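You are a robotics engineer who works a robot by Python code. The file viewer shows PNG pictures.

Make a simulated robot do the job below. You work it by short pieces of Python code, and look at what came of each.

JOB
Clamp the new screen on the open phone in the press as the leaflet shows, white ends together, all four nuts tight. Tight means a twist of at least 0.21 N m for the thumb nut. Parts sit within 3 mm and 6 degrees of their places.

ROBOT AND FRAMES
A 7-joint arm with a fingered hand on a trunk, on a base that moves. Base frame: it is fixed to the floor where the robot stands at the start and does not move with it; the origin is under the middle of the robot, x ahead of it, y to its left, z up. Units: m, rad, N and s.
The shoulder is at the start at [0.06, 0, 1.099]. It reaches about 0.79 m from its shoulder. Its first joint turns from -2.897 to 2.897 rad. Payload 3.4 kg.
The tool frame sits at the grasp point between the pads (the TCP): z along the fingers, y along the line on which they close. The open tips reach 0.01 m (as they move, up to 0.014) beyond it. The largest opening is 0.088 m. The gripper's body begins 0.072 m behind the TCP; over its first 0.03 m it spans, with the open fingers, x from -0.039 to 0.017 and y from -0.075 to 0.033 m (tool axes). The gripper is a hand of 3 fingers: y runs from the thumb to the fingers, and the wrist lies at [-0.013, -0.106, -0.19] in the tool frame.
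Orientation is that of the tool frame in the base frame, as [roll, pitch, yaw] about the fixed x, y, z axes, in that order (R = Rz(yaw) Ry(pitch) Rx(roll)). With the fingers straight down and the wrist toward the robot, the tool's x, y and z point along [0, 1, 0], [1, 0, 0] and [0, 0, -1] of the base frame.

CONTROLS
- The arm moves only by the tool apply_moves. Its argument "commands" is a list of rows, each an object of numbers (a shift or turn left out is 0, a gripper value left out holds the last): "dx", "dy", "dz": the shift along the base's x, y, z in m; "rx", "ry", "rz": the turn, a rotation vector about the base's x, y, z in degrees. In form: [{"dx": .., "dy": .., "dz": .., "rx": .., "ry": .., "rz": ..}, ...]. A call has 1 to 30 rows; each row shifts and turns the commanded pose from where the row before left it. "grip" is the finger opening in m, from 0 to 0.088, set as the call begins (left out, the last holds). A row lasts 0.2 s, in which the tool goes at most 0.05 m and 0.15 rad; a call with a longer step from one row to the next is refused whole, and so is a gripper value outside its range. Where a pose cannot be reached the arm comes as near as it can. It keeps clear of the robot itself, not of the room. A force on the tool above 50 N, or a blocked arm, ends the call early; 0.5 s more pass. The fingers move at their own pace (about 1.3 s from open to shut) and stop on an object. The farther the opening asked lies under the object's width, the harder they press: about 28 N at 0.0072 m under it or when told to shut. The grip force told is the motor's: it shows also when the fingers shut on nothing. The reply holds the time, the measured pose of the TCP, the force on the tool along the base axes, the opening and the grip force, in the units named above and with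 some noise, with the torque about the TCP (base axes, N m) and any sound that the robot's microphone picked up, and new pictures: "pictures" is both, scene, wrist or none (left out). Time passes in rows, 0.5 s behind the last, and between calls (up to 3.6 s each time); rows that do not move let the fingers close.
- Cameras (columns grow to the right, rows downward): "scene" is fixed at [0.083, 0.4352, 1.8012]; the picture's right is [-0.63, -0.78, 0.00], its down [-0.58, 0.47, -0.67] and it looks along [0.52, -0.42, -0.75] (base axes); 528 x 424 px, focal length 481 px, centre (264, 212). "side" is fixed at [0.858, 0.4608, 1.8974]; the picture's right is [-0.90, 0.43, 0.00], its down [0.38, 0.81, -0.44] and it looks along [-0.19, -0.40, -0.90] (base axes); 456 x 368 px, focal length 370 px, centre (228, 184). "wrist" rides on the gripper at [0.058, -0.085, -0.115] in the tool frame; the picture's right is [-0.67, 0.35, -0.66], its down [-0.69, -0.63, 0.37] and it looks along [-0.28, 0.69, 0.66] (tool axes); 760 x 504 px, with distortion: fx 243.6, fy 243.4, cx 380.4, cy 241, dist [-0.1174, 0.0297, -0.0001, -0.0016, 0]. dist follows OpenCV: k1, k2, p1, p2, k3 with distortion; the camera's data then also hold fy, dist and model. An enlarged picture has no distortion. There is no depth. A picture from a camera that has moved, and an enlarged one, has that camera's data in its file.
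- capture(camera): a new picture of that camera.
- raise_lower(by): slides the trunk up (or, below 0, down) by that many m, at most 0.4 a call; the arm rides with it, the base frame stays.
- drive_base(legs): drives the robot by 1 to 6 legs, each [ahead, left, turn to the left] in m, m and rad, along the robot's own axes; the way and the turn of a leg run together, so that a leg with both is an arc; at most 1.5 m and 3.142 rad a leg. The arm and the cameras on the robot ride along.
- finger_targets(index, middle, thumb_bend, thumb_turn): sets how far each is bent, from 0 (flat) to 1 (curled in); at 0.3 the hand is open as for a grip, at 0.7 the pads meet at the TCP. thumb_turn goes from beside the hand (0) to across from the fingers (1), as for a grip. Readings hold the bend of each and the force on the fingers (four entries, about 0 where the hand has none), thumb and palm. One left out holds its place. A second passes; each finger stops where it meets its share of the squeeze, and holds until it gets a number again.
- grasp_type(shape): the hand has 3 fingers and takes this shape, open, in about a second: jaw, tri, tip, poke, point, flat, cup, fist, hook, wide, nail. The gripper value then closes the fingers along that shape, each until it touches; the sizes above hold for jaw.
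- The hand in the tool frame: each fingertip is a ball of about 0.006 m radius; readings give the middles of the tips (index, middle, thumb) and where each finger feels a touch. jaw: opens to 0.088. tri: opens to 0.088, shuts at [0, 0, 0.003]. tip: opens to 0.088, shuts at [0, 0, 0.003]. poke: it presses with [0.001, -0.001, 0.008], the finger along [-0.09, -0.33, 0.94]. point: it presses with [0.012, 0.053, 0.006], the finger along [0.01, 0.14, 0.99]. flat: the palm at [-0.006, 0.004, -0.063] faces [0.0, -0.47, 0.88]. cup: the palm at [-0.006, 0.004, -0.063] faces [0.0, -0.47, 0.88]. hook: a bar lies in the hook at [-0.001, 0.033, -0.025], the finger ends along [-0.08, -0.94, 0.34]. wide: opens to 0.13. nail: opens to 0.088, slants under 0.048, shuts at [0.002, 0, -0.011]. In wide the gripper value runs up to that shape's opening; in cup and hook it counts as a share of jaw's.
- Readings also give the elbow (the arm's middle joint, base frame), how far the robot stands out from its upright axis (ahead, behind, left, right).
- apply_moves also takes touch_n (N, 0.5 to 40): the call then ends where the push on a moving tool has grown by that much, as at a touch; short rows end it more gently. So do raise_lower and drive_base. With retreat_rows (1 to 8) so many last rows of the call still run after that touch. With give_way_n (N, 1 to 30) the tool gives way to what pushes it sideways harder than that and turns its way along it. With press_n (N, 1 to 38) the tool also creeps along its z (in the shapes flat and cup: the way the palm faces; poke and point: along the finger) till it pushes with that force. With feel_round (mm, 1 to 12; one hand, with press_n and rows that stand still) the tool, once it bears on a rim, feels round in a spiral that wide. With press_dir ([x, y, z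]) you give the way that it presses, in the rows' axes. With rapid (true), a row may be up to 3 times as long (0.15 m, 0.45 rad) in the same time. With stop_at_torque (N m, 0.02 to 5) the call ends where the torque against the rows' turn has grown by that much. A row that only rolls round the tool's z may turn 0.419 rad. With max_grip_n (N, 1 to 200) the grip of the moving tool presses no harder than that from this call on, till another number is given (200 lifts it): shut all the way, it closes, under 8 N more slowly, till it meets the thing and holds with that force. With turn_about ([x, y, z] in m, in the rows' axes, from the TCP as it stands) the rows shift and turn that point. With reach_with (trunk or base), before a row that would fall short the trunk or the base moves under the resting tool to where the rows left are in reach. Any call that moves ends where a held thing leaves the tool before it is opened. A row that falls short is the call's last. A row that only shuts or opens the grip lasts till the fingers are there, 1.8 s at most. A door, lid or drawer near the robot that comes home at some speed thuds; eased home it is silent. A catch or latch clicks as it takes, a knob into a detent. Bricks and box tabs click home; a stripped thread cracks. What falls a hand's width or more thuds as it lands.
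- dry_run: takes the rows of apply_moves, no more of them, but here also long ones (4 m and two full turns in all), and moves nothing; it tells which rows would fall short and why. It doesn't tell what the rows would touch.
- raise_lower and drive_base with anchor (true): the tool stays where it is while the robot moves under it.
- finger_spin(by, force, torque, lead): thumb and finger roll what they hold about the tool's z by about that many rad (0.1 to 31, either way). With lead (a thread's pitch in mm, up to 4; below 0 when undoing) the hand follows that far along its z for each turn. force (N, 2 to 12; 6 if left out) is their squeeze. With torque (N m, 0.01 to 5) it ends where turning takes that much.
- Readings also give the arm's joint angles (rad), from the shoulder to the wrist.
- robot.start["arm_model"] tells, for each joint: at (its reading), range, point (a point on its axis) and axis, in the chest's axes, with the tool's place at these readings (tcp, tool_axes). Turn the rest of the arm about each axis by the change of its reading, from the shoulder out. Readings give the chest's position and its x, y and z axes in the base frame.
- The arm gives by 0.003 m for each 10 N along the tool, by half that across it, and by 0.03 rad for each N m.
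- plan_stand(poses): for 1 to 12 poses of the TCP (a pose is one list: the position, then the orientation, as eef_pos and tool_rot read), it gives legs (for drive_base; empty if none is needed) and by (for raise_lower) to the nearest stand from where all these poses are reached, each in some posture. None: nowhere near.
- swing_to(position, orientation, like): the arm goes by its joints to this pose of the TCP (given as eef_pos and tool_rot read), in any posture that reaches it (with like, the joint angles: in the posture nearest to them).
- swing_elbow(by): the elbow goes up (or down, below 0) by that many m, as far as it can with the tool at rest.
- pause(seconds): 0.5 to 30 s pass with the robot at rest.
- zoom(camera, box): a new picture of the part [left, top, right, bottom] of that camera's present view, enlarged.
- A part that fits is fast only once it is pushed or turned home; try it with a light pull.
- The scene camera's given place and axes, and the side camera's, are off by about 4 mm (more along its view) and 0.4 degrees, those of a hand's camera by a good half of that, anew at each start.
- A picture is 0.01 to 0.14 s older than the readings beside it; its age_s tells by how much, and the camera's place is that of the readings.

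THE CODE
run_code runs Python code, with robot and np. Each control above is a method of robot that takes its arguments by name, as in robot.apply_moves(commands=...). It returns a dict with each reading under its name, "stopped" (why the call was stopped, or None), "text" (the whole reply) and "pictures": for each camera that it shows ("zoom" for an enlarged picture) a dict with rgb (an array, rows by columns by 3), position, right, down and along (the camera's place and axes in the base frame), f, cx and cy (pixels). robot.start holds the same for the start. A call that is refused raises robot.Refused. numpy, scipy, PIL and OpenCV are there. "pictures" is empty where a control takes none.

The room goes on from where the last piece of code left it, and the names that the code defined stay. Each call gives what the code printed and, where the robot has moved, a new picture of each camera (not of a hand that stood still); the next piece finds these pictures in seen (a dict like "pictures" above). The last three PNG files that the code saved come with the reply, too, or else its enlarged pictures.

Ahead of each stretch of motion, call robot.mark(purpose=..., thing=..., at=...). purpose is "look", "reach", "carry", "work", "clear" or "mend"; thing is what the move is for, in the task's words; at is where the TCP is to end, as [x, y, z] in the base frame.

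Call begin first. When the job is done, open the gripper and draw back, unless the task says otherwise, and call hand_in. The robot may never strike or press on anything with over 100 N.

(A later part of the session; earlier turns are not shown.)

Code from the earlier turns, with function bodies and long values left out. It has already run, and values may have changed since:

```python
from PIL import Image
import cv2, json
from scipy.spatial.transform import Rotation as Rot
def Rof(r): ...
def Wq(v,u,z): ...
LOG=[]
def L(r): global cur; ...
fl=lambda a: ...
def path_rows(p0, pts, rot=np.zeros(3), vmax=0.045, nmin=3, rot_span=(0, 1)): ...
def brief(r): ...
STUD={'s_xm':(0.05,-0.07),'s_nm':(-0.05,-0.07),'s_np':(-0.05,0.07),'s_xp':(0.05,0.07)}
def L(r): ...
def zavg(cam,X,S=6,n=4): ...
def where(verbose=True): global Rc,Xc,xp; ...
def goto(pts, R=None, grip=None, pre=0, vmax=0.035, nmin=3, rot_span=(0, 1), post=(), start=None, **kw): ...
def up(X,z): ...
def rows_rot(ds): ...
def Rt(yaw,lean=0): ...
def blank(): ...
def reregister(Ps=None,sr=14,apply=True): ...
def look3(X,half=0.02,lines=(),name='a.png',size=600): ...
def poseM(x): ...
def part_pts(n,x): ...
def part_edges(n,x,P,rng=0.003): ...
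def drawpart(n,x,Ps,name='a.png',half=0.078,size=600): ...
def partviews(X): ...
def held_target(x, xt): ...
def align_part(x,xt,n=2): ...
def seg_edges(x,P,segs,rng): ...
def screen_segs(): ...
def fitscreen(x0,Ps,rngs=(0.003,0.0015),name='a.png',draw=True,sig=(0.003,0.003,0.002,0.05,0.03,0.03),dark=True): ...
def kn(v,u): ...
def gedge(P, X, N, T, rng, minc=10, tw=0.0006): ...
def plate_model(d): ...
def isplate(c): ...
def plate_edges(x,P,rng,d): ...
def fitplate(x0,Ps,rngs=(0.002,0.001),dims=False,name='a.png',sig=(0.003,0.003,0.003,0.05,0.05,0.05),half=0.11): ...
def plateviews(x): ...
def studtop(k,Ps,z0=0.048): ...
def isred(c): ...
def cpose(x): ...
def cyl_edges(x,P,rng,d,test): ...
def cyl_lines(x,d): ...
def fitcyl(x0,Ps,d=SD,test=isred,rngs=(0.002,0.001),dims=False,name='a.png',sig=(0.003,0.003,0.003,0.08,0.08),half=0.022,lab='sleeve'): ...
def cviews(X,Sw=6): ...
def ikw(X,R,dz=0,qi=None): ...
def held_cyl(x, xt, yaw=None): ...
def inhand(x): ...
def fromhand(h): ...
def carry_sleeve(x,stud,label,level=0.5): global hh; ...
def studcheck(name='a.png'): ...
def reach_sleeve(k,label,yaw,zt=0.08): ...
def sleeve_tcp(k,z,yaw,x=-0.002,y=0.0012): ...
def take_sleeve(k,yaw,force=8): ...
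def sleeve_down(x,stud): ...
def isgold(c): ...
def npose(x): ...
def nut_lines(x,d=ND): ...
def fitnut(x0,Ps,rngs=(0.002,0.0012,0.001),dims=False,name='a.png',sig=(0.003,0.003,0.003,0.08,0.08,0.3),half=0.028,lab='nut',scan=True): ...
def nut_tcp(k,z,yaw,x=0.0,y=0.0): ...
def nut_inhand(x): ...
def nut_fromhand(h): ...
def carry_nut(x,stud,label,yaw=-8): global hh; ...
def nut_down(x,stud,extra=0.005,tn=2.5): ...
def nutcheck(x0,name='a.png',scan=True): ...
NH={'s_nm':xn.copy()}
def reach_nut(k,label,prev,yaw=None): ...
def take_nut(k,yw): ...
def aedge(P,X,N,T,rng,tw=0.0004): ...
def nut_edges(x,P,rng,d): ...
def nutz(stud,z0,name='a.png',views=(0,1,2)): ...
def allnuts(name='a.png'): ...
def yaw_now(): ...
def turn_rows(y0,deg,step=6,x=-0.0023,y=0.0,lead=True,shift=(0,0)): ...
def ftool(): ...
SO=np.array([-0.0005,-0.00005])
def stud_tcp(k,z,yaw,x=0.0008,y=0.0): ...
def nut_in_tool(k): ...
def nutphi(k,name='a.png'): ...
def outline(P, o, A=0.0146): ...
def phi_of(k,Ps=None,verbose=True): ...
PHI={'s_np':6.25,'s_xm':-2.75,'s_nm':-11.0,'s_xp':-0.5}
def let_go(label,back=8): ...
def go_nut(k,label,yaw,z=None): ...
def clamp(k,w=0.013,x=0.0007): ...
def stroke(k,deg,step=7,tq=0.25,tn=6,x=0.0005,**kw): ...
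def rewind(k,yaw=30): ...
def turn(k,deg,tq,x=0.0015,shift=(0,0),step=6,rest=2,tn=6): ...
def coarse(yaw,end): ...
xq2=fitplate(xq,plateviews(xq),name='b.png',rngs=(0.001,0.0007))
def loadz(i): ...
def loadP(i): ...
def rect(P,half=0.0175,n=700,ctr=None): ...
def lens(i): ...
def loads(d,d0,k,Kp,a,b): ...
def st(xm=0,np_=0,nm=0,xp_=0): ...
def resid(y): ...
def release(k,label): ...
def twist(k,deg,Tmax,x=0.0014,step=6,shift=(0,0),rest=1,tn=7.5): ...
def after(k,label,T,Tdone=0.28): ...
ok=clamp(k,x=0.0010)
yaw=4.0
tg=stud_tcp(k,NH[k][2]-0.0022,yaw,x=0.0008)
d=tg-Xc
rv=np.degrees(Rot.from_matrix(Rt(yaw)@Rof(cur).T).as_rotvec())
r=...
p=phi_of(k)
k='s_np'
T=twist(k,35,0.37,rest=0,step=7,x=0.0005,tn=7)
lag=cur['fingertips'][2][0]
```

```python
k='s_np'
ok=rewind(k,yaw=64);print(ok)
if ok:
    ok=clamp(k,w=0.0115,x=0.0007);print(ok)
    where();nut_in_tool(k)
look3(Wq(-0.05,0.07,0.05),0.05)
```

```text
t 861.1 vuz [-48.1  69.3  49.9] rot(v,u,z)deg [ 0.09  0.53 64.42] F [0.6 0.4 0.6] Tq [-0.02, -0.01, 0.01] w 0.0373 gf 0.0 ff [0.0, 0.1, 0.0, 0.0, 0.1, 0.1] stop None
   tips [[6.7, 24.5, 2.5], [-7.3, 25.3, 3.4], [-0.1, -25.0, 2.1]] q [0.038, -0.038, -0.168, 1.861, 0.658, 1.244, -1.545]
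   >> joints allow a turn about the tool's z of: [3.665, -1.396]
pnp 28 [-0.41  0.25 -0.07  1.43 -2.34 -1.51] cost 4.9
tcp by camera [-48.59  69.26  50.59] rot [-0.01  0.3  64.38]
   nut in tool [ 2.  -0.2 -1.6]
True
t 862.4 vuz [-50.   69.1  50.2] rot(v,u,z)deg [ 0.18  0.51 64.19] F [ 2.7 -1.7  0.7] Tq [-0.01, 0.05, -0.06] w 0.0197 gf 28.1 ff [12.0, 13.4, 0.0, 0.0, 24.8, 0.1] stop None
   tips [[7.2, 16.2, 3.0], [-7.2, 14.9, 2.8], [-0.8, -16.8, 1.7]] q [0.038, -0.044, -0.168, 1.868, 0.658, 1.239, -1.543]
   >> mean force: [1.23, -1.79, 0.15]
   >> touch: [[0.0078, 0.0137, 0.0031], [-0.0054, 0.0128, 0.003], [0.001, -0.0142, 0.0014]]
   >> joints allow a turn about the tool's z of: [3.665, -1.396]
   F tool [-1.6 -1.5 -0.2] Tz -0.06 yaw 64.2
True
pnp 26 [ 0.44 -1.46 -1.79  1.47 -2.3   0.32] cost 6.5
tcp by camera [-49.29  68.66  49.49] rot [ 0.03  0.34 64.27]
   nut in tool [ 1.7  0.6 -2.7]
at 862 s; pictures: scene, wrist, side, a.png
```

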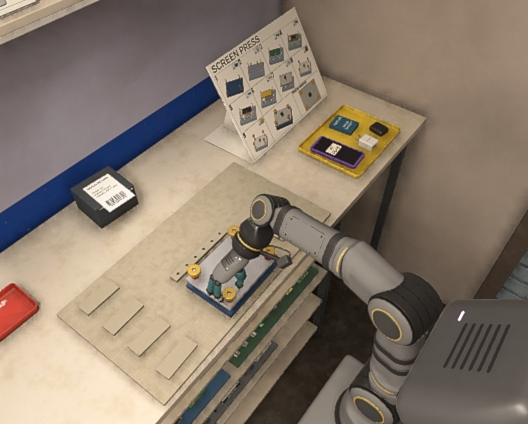

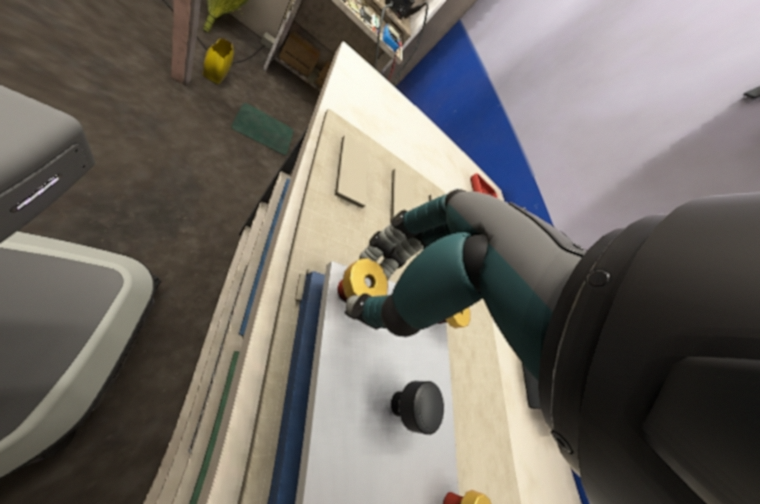

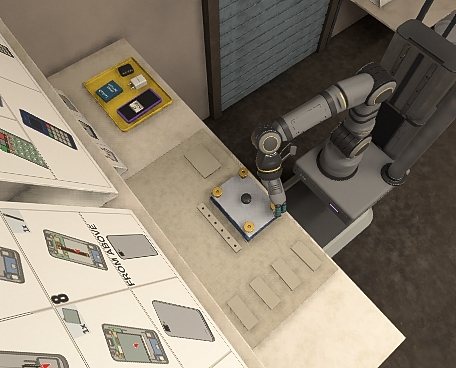

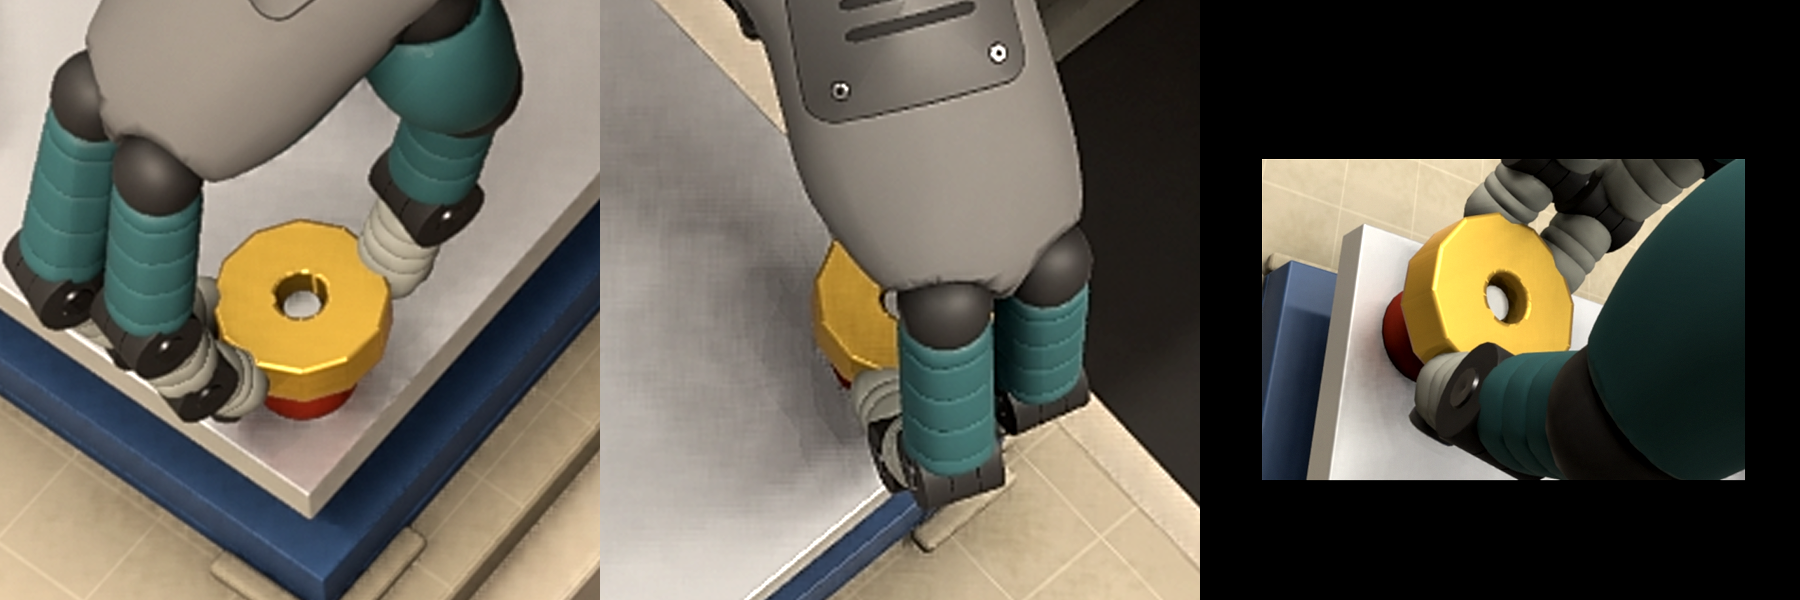

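```python
k='s_np'
T=twist(k,42,0.36,rest=0,step=7,x=0.0008,tn=7.5,shift=(0.0007,0))
lag=cur['fingertips'][2][0]
if cur['stopped'] or lag<-0.004 or lag>0.003 or T>0.36: release(k,'thumb nut 3')
else: after(k,'thumb nut 3',T,Tdone=1)
look3(Wq(-0.05,0.07,0.05),0.05)
```

```text
t 864.3 vuz [-50.5  70.6  48.2] rot(v,u,z)deg [ 0.42  0.21 30.45] F [ 1.8 -1.2  1.1] Tq [0.08, 0.02, 0.49] w 0.0177 gf 24.0 ff [17.2, 13.2, 0.1, 0.0, 31.0, 0.0] stop stopped in row 6: the torque grew by the amount asked; the commanded pose is now the measured one
   tips [[8.1, 14.1, 2.3], [-5.8, 17.4, 2.7], [-9.7, -16.5, 1.6]] q [0.068, -0.264, -0.049, 2.087, 0.508, 0.859, -0.918]
   >> touch: [[0.0064, 0.0134, 0.0015], [-0.0068, 0.0139, 0.0029], [-0.0067, -0.0136, 0.0006]]
   >> joints allow a turn about the tool's z of: [2.967, -2.094]
   >> stopped in row 6: the torque grew by the amount asked; the commanded pose is now the measured one
   F tool [-1.9  0.9 -1.1] Tz 0.49 yaw 30.4
   hand turned 33.7
t 866.2 vuz [-51.9  71.1  48.9] rot(v,u,z)deg [ 0.16  0.09 35.6 ] F [-0.5  0.  -0.1] Tq [0.01, 0.03, 0.01] w 0.038 gf 0.1 ff [0.0, 0.0, 0.0, 0.1, 0.0, 0.1] stop None
   tips [[6.5, 24.3, 2.9], [-6.3, 25.5, 3.6], [-0.1, -26.5, 3.3]] q [0.051, -0.241, -0.082, 2.066, 0.543, 0.904, -1.028]
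   >> joints allow a turn about the tool's z of: [3.142, -1.92]
pnp 49 [-0.09 -0.84 -1.04  0.33 -2.17 -1.18] cost 10.3
tcp by camera [-51.78  70.57  48.85] rot [-0.01  0.05 35.55]
   nut in tool [-1.2  0.7 -3.3]
   phi s_np -5.25 [('sR', -4.25, 67), ('sb', -5.5, 116), ('st', -5.0, 100), ('wR', -6.25, 71), ('wb', -4.75, 94), ('wt', -5.0, 75)]
   nut (mod 30) 0.25
at 866 s; pictures: scene, wrist, side, a.png
```

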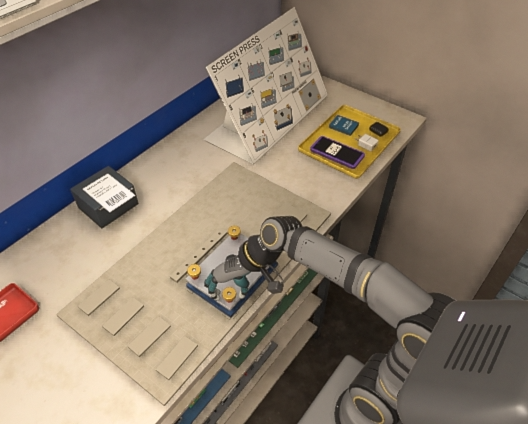

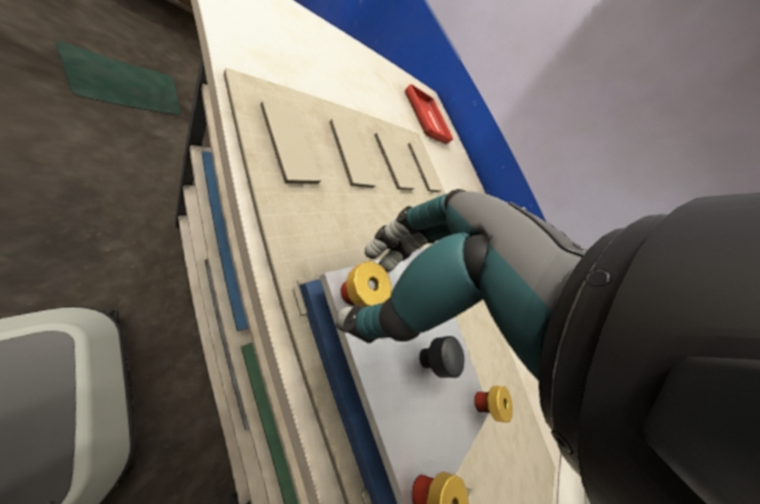

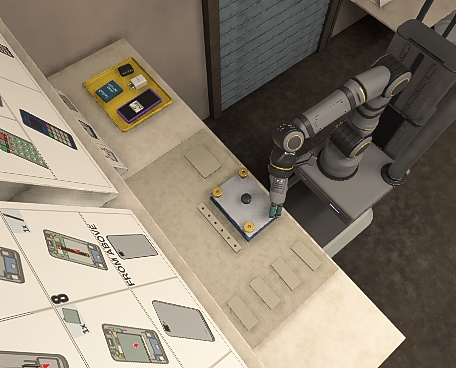

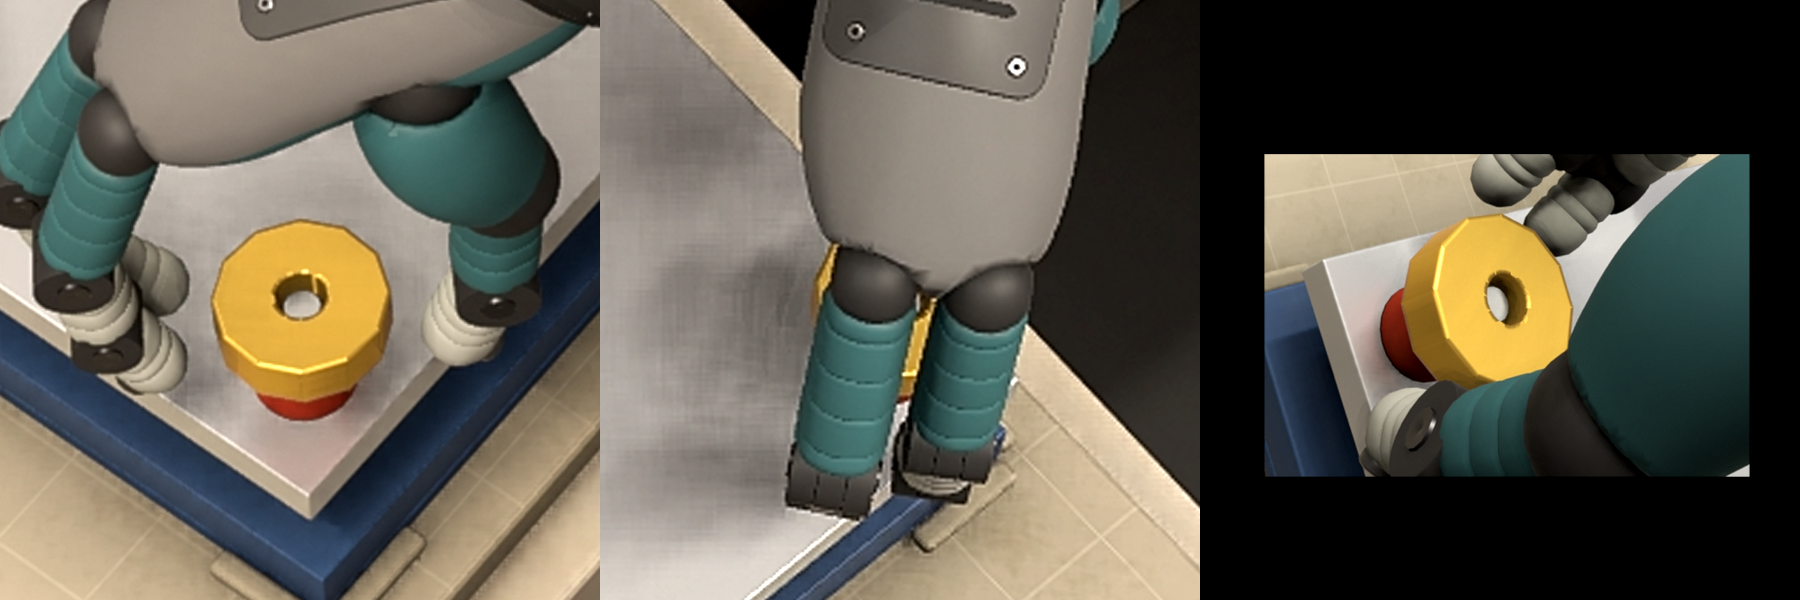

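```python
end=Wq(-0.13,0.07,0.19)
pts=[up(Xc,0.11),Wq(-0.08,0.07,0.17),end]
rows=path_rows(Xc,pts,np.zeros(3),0.035)
dr=robot.dry_run(commands=rows)['text'];print(len(rows),dr)
if dr.startswith('every row'):
    robot.mark(purpose='clear',thing='the press',at=fl(end))
    goto(pts,None,grip=0.07,vmax=0.035)
    where()
look3(Wq(0,0,0.02),0.13)
```

```text
8 every row is in reach
fingertips at the last pose, as now bent (base frame): [[0.488, 0.149, 1.062], [0.5, 0.141, 1.062], [0.462, 0.106, 1.062]]
t 868.3 vuz [-130.9   70.   189.6] rot(v,u,z)deg [ 0.16  0.09 35.6 ] F [-0.1  0.5  0. ] Tq [-0.03, 0.01, 0.01] w 0.0717 gf 0.0 ff [0.0, 0.1, 0.0, 0.0, 0.0, 0.1] stop None
   tips [[7.2, 40.3, 2.5], [-7.9, 41.3, 3.0], [-0.5, -42.5, 2.9]] q [0.079, -0.48, -0.082, 1.799, 0.421, 1.365, -0.792]
   >> joints allow a turn about the tool's z of: [0.873, -1.047]
pnp 73 [-0.27 -0.62 -1.05 -1.81 -3.46  0.29] cost 16.3
tcp by camera [-130.9    69.18  190.09] rot [-0.03 -0.03 35.61]
at 868 s; pictures: scene, wrist, side, a.png
```

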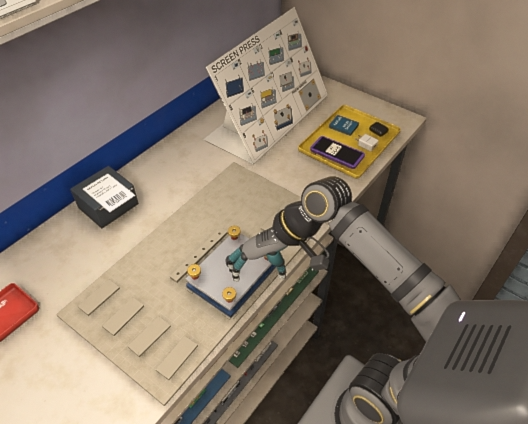

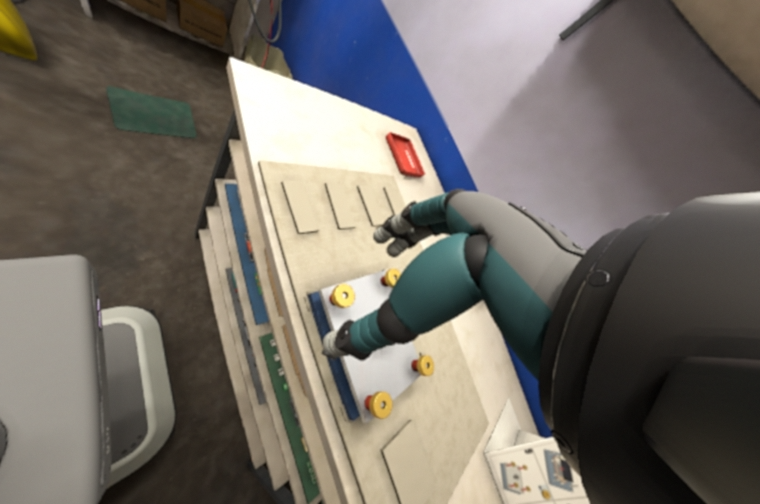

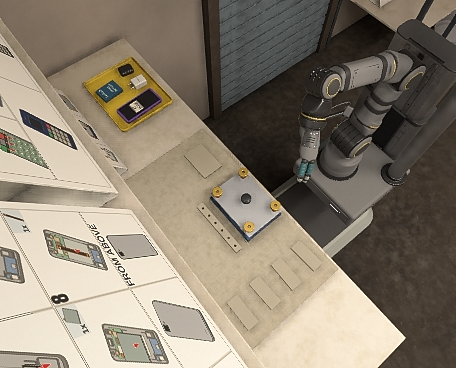

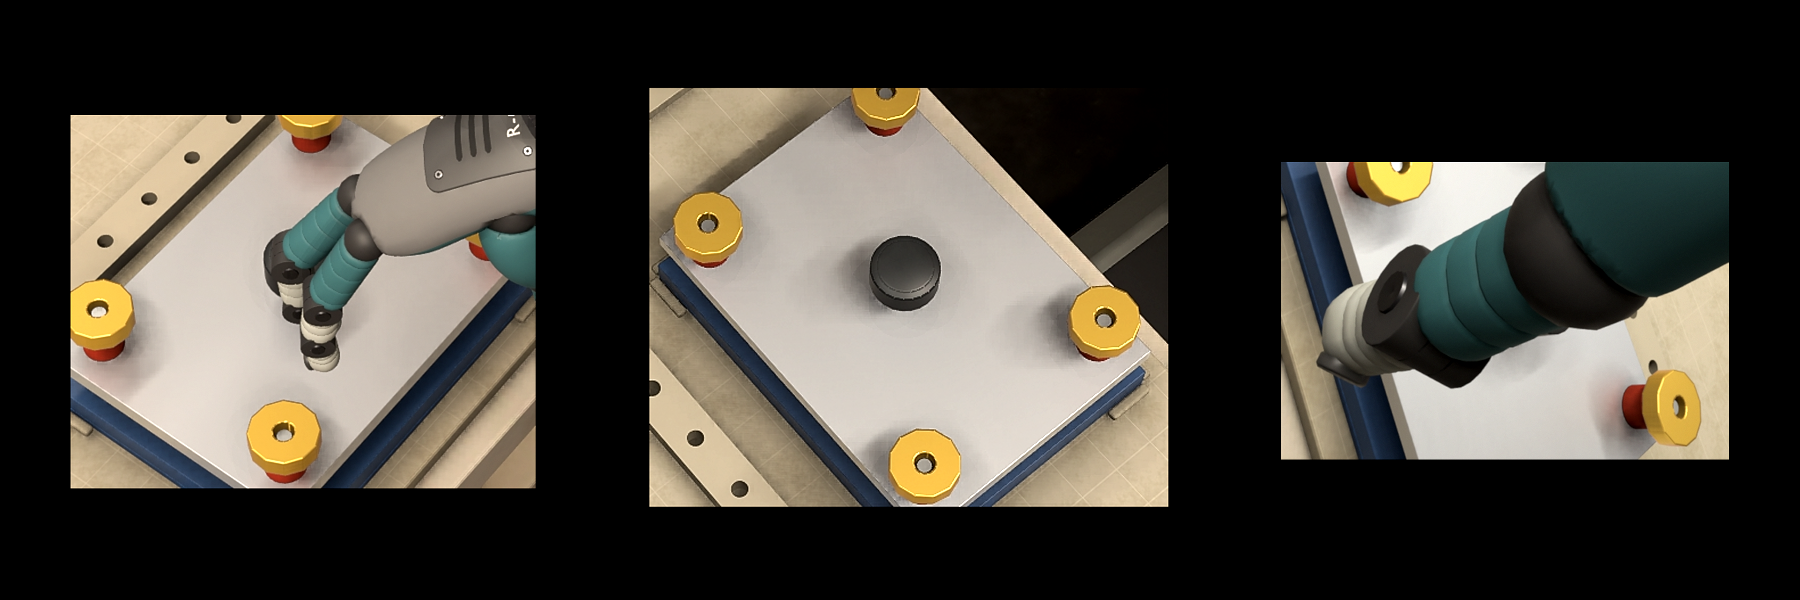

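```python
reregister(sr=6);where()
xq2=fitplate(xq2,plateviews(xq2),name='b.png',rngs=(0.001,0.0007))
for k in STUD:
    o=Wq(*(np.array(STUD[k])+SO),NH[k][2])
    try: p=phi_of(k,Ps=[zavg('scene',o,6,3),zavg('side',o,6,3)],verbose=False);print(k,'left at',PHI[k],'now',p)
    except Exception as e: print(k,'hidden',e)
print('sounds',[(r['time_s'],ln) for r in LOG for ln in r.get('text','').split('\n') if ln.startswith('heard')])
s0=robot.start['pictures'];sc=robot.capture(camera='scene')['pictures']['scene']['rgb'];sd=robot.capture(camera='side')['pictures']['side']['rgb']
row1=np.hstack([s0['scene']['rgb'],sc])
Image.fromarray(cv2.resize(row1,None,fx=1.7,fy=1.7,interpolation=cv2.INTER_CUBIC)).save('a.png')
Image.fromarray(robot.zoom(camera='scene',box=[170,0,372,165])['pictures']['zoom']['rgb']).resize((1056,860),Image.BICUBIC).save('c.png')
```

```text
mat shift [0.01 0.  ] deg -0.002 n 250 250 err 0.34
pnp 73 [-0.31 -0.55 -1.12 -1.85 -3.65  0.14] cost 16.7
tcp by camera [-130.91   69.23  190.03] rot [-0.04 -0.04 35.61]
plate v,u,ztop [-0.83 -0.17 25.75] yaw,rv,ru [-0.13 -0.3  -0.  ] n [101, 114, 70, 51, 43, 37] mad 0.111 
s_xm left at -3.0 now -3.0
s_nm left at 5.0 now 5.25
s_np left at -5.25 now -5.0
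s_xp left at -13.0 now -12.25
sounds [(19.6, 'heard: snap'), (37.1, 'heard: snap'), (50.6, 'heard: snap'), (89.3, 'heard: snap'), (102.8, 'heard: snap'), (116.2, 'heard: snap')]
at 868 s; pictures: b.png, a.png, c.png
```

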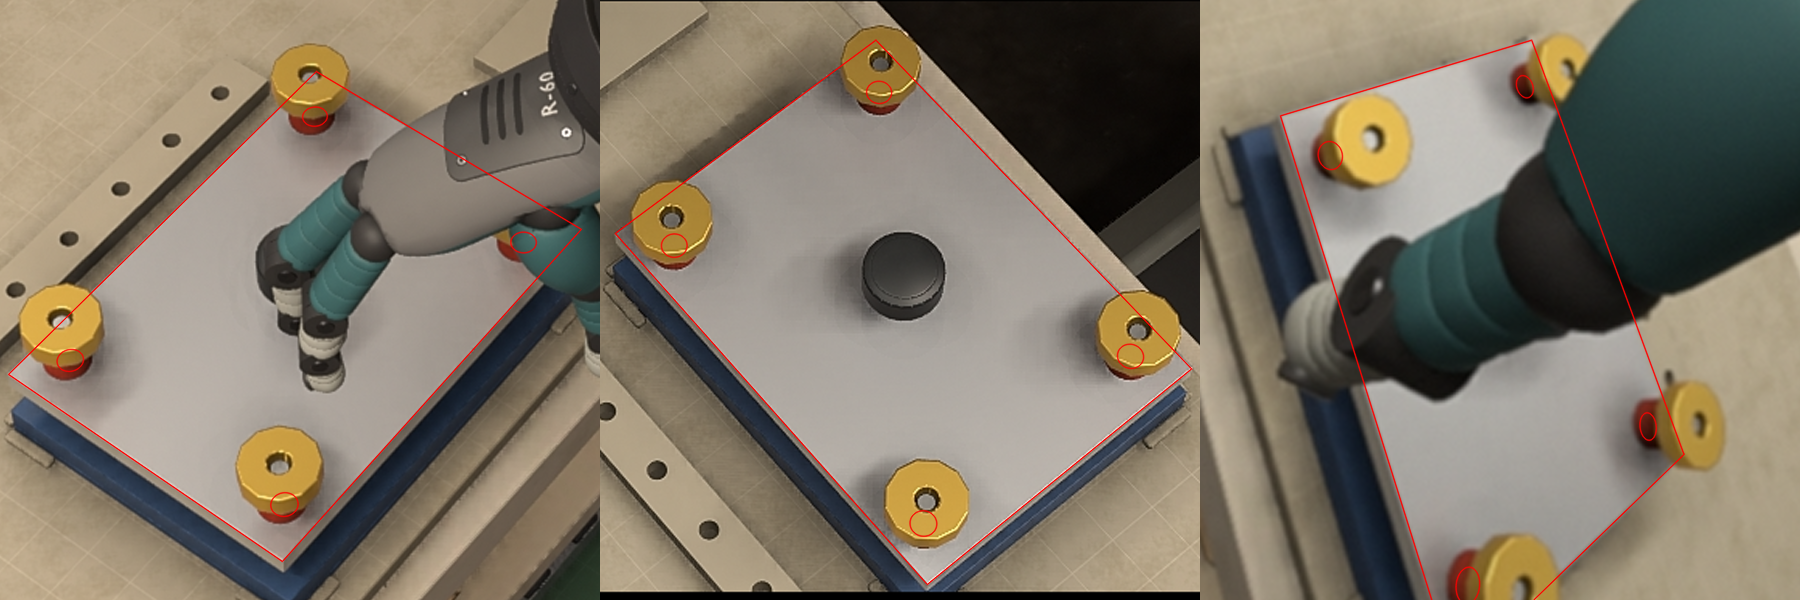

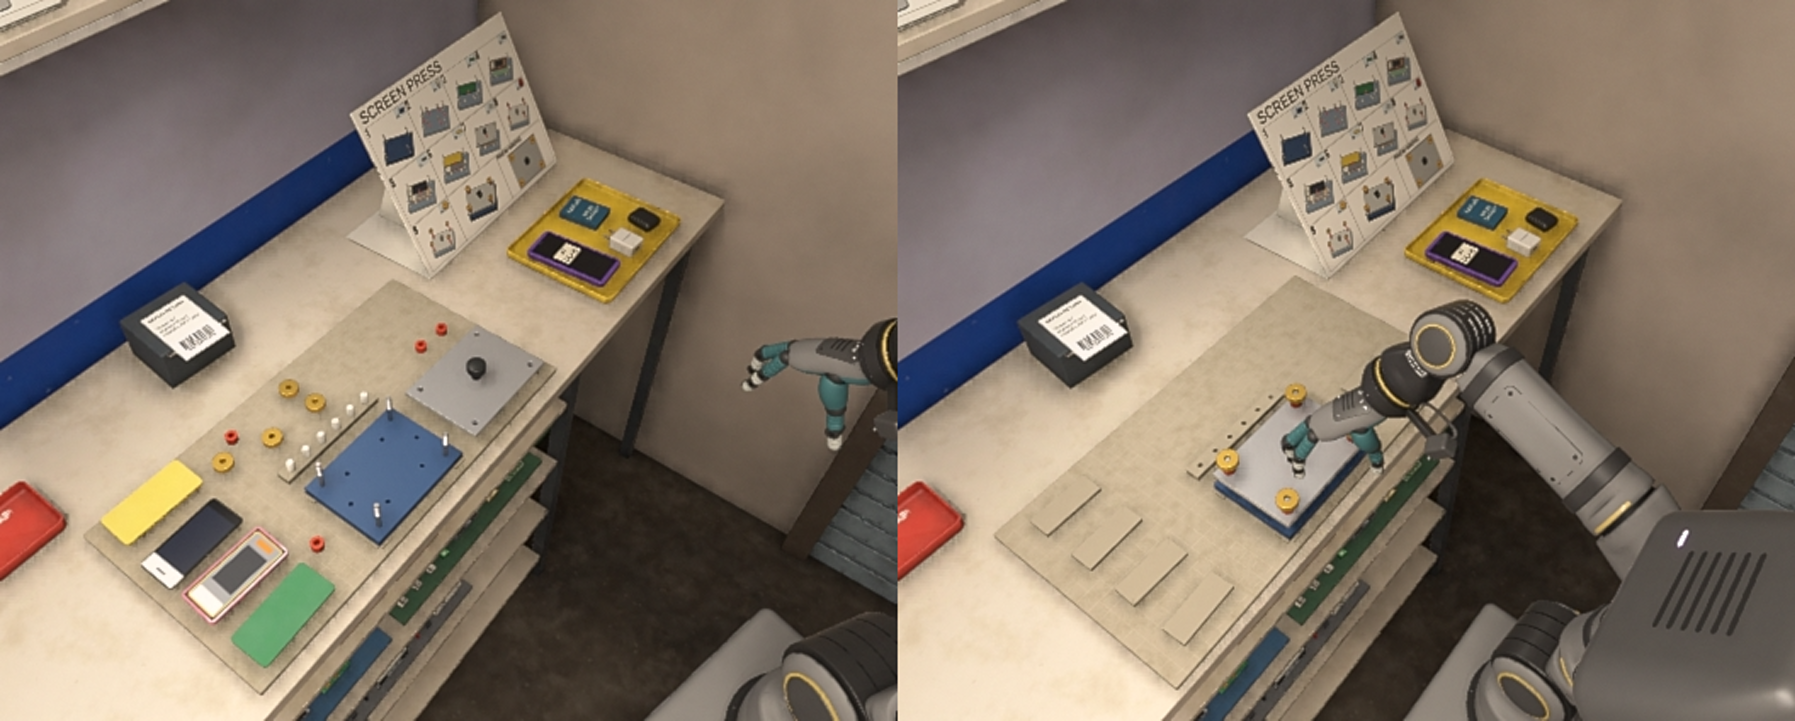

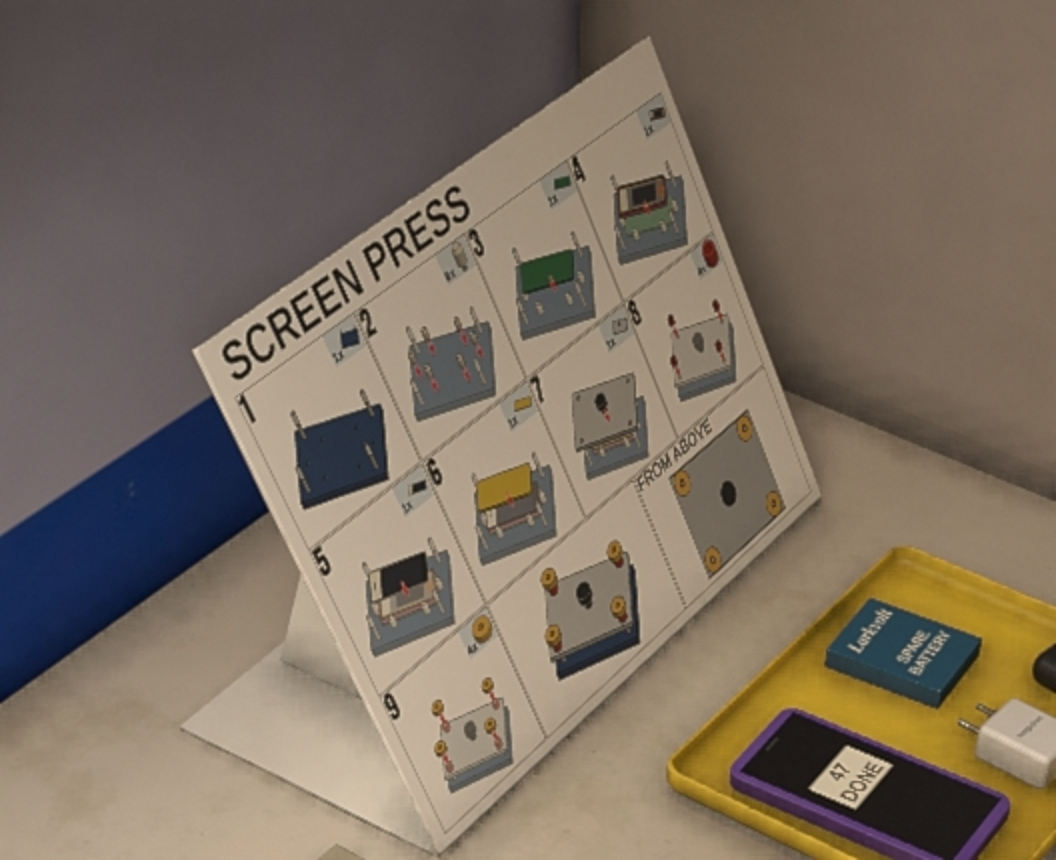

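Request:
hand_in()

```text
Handed in.
```

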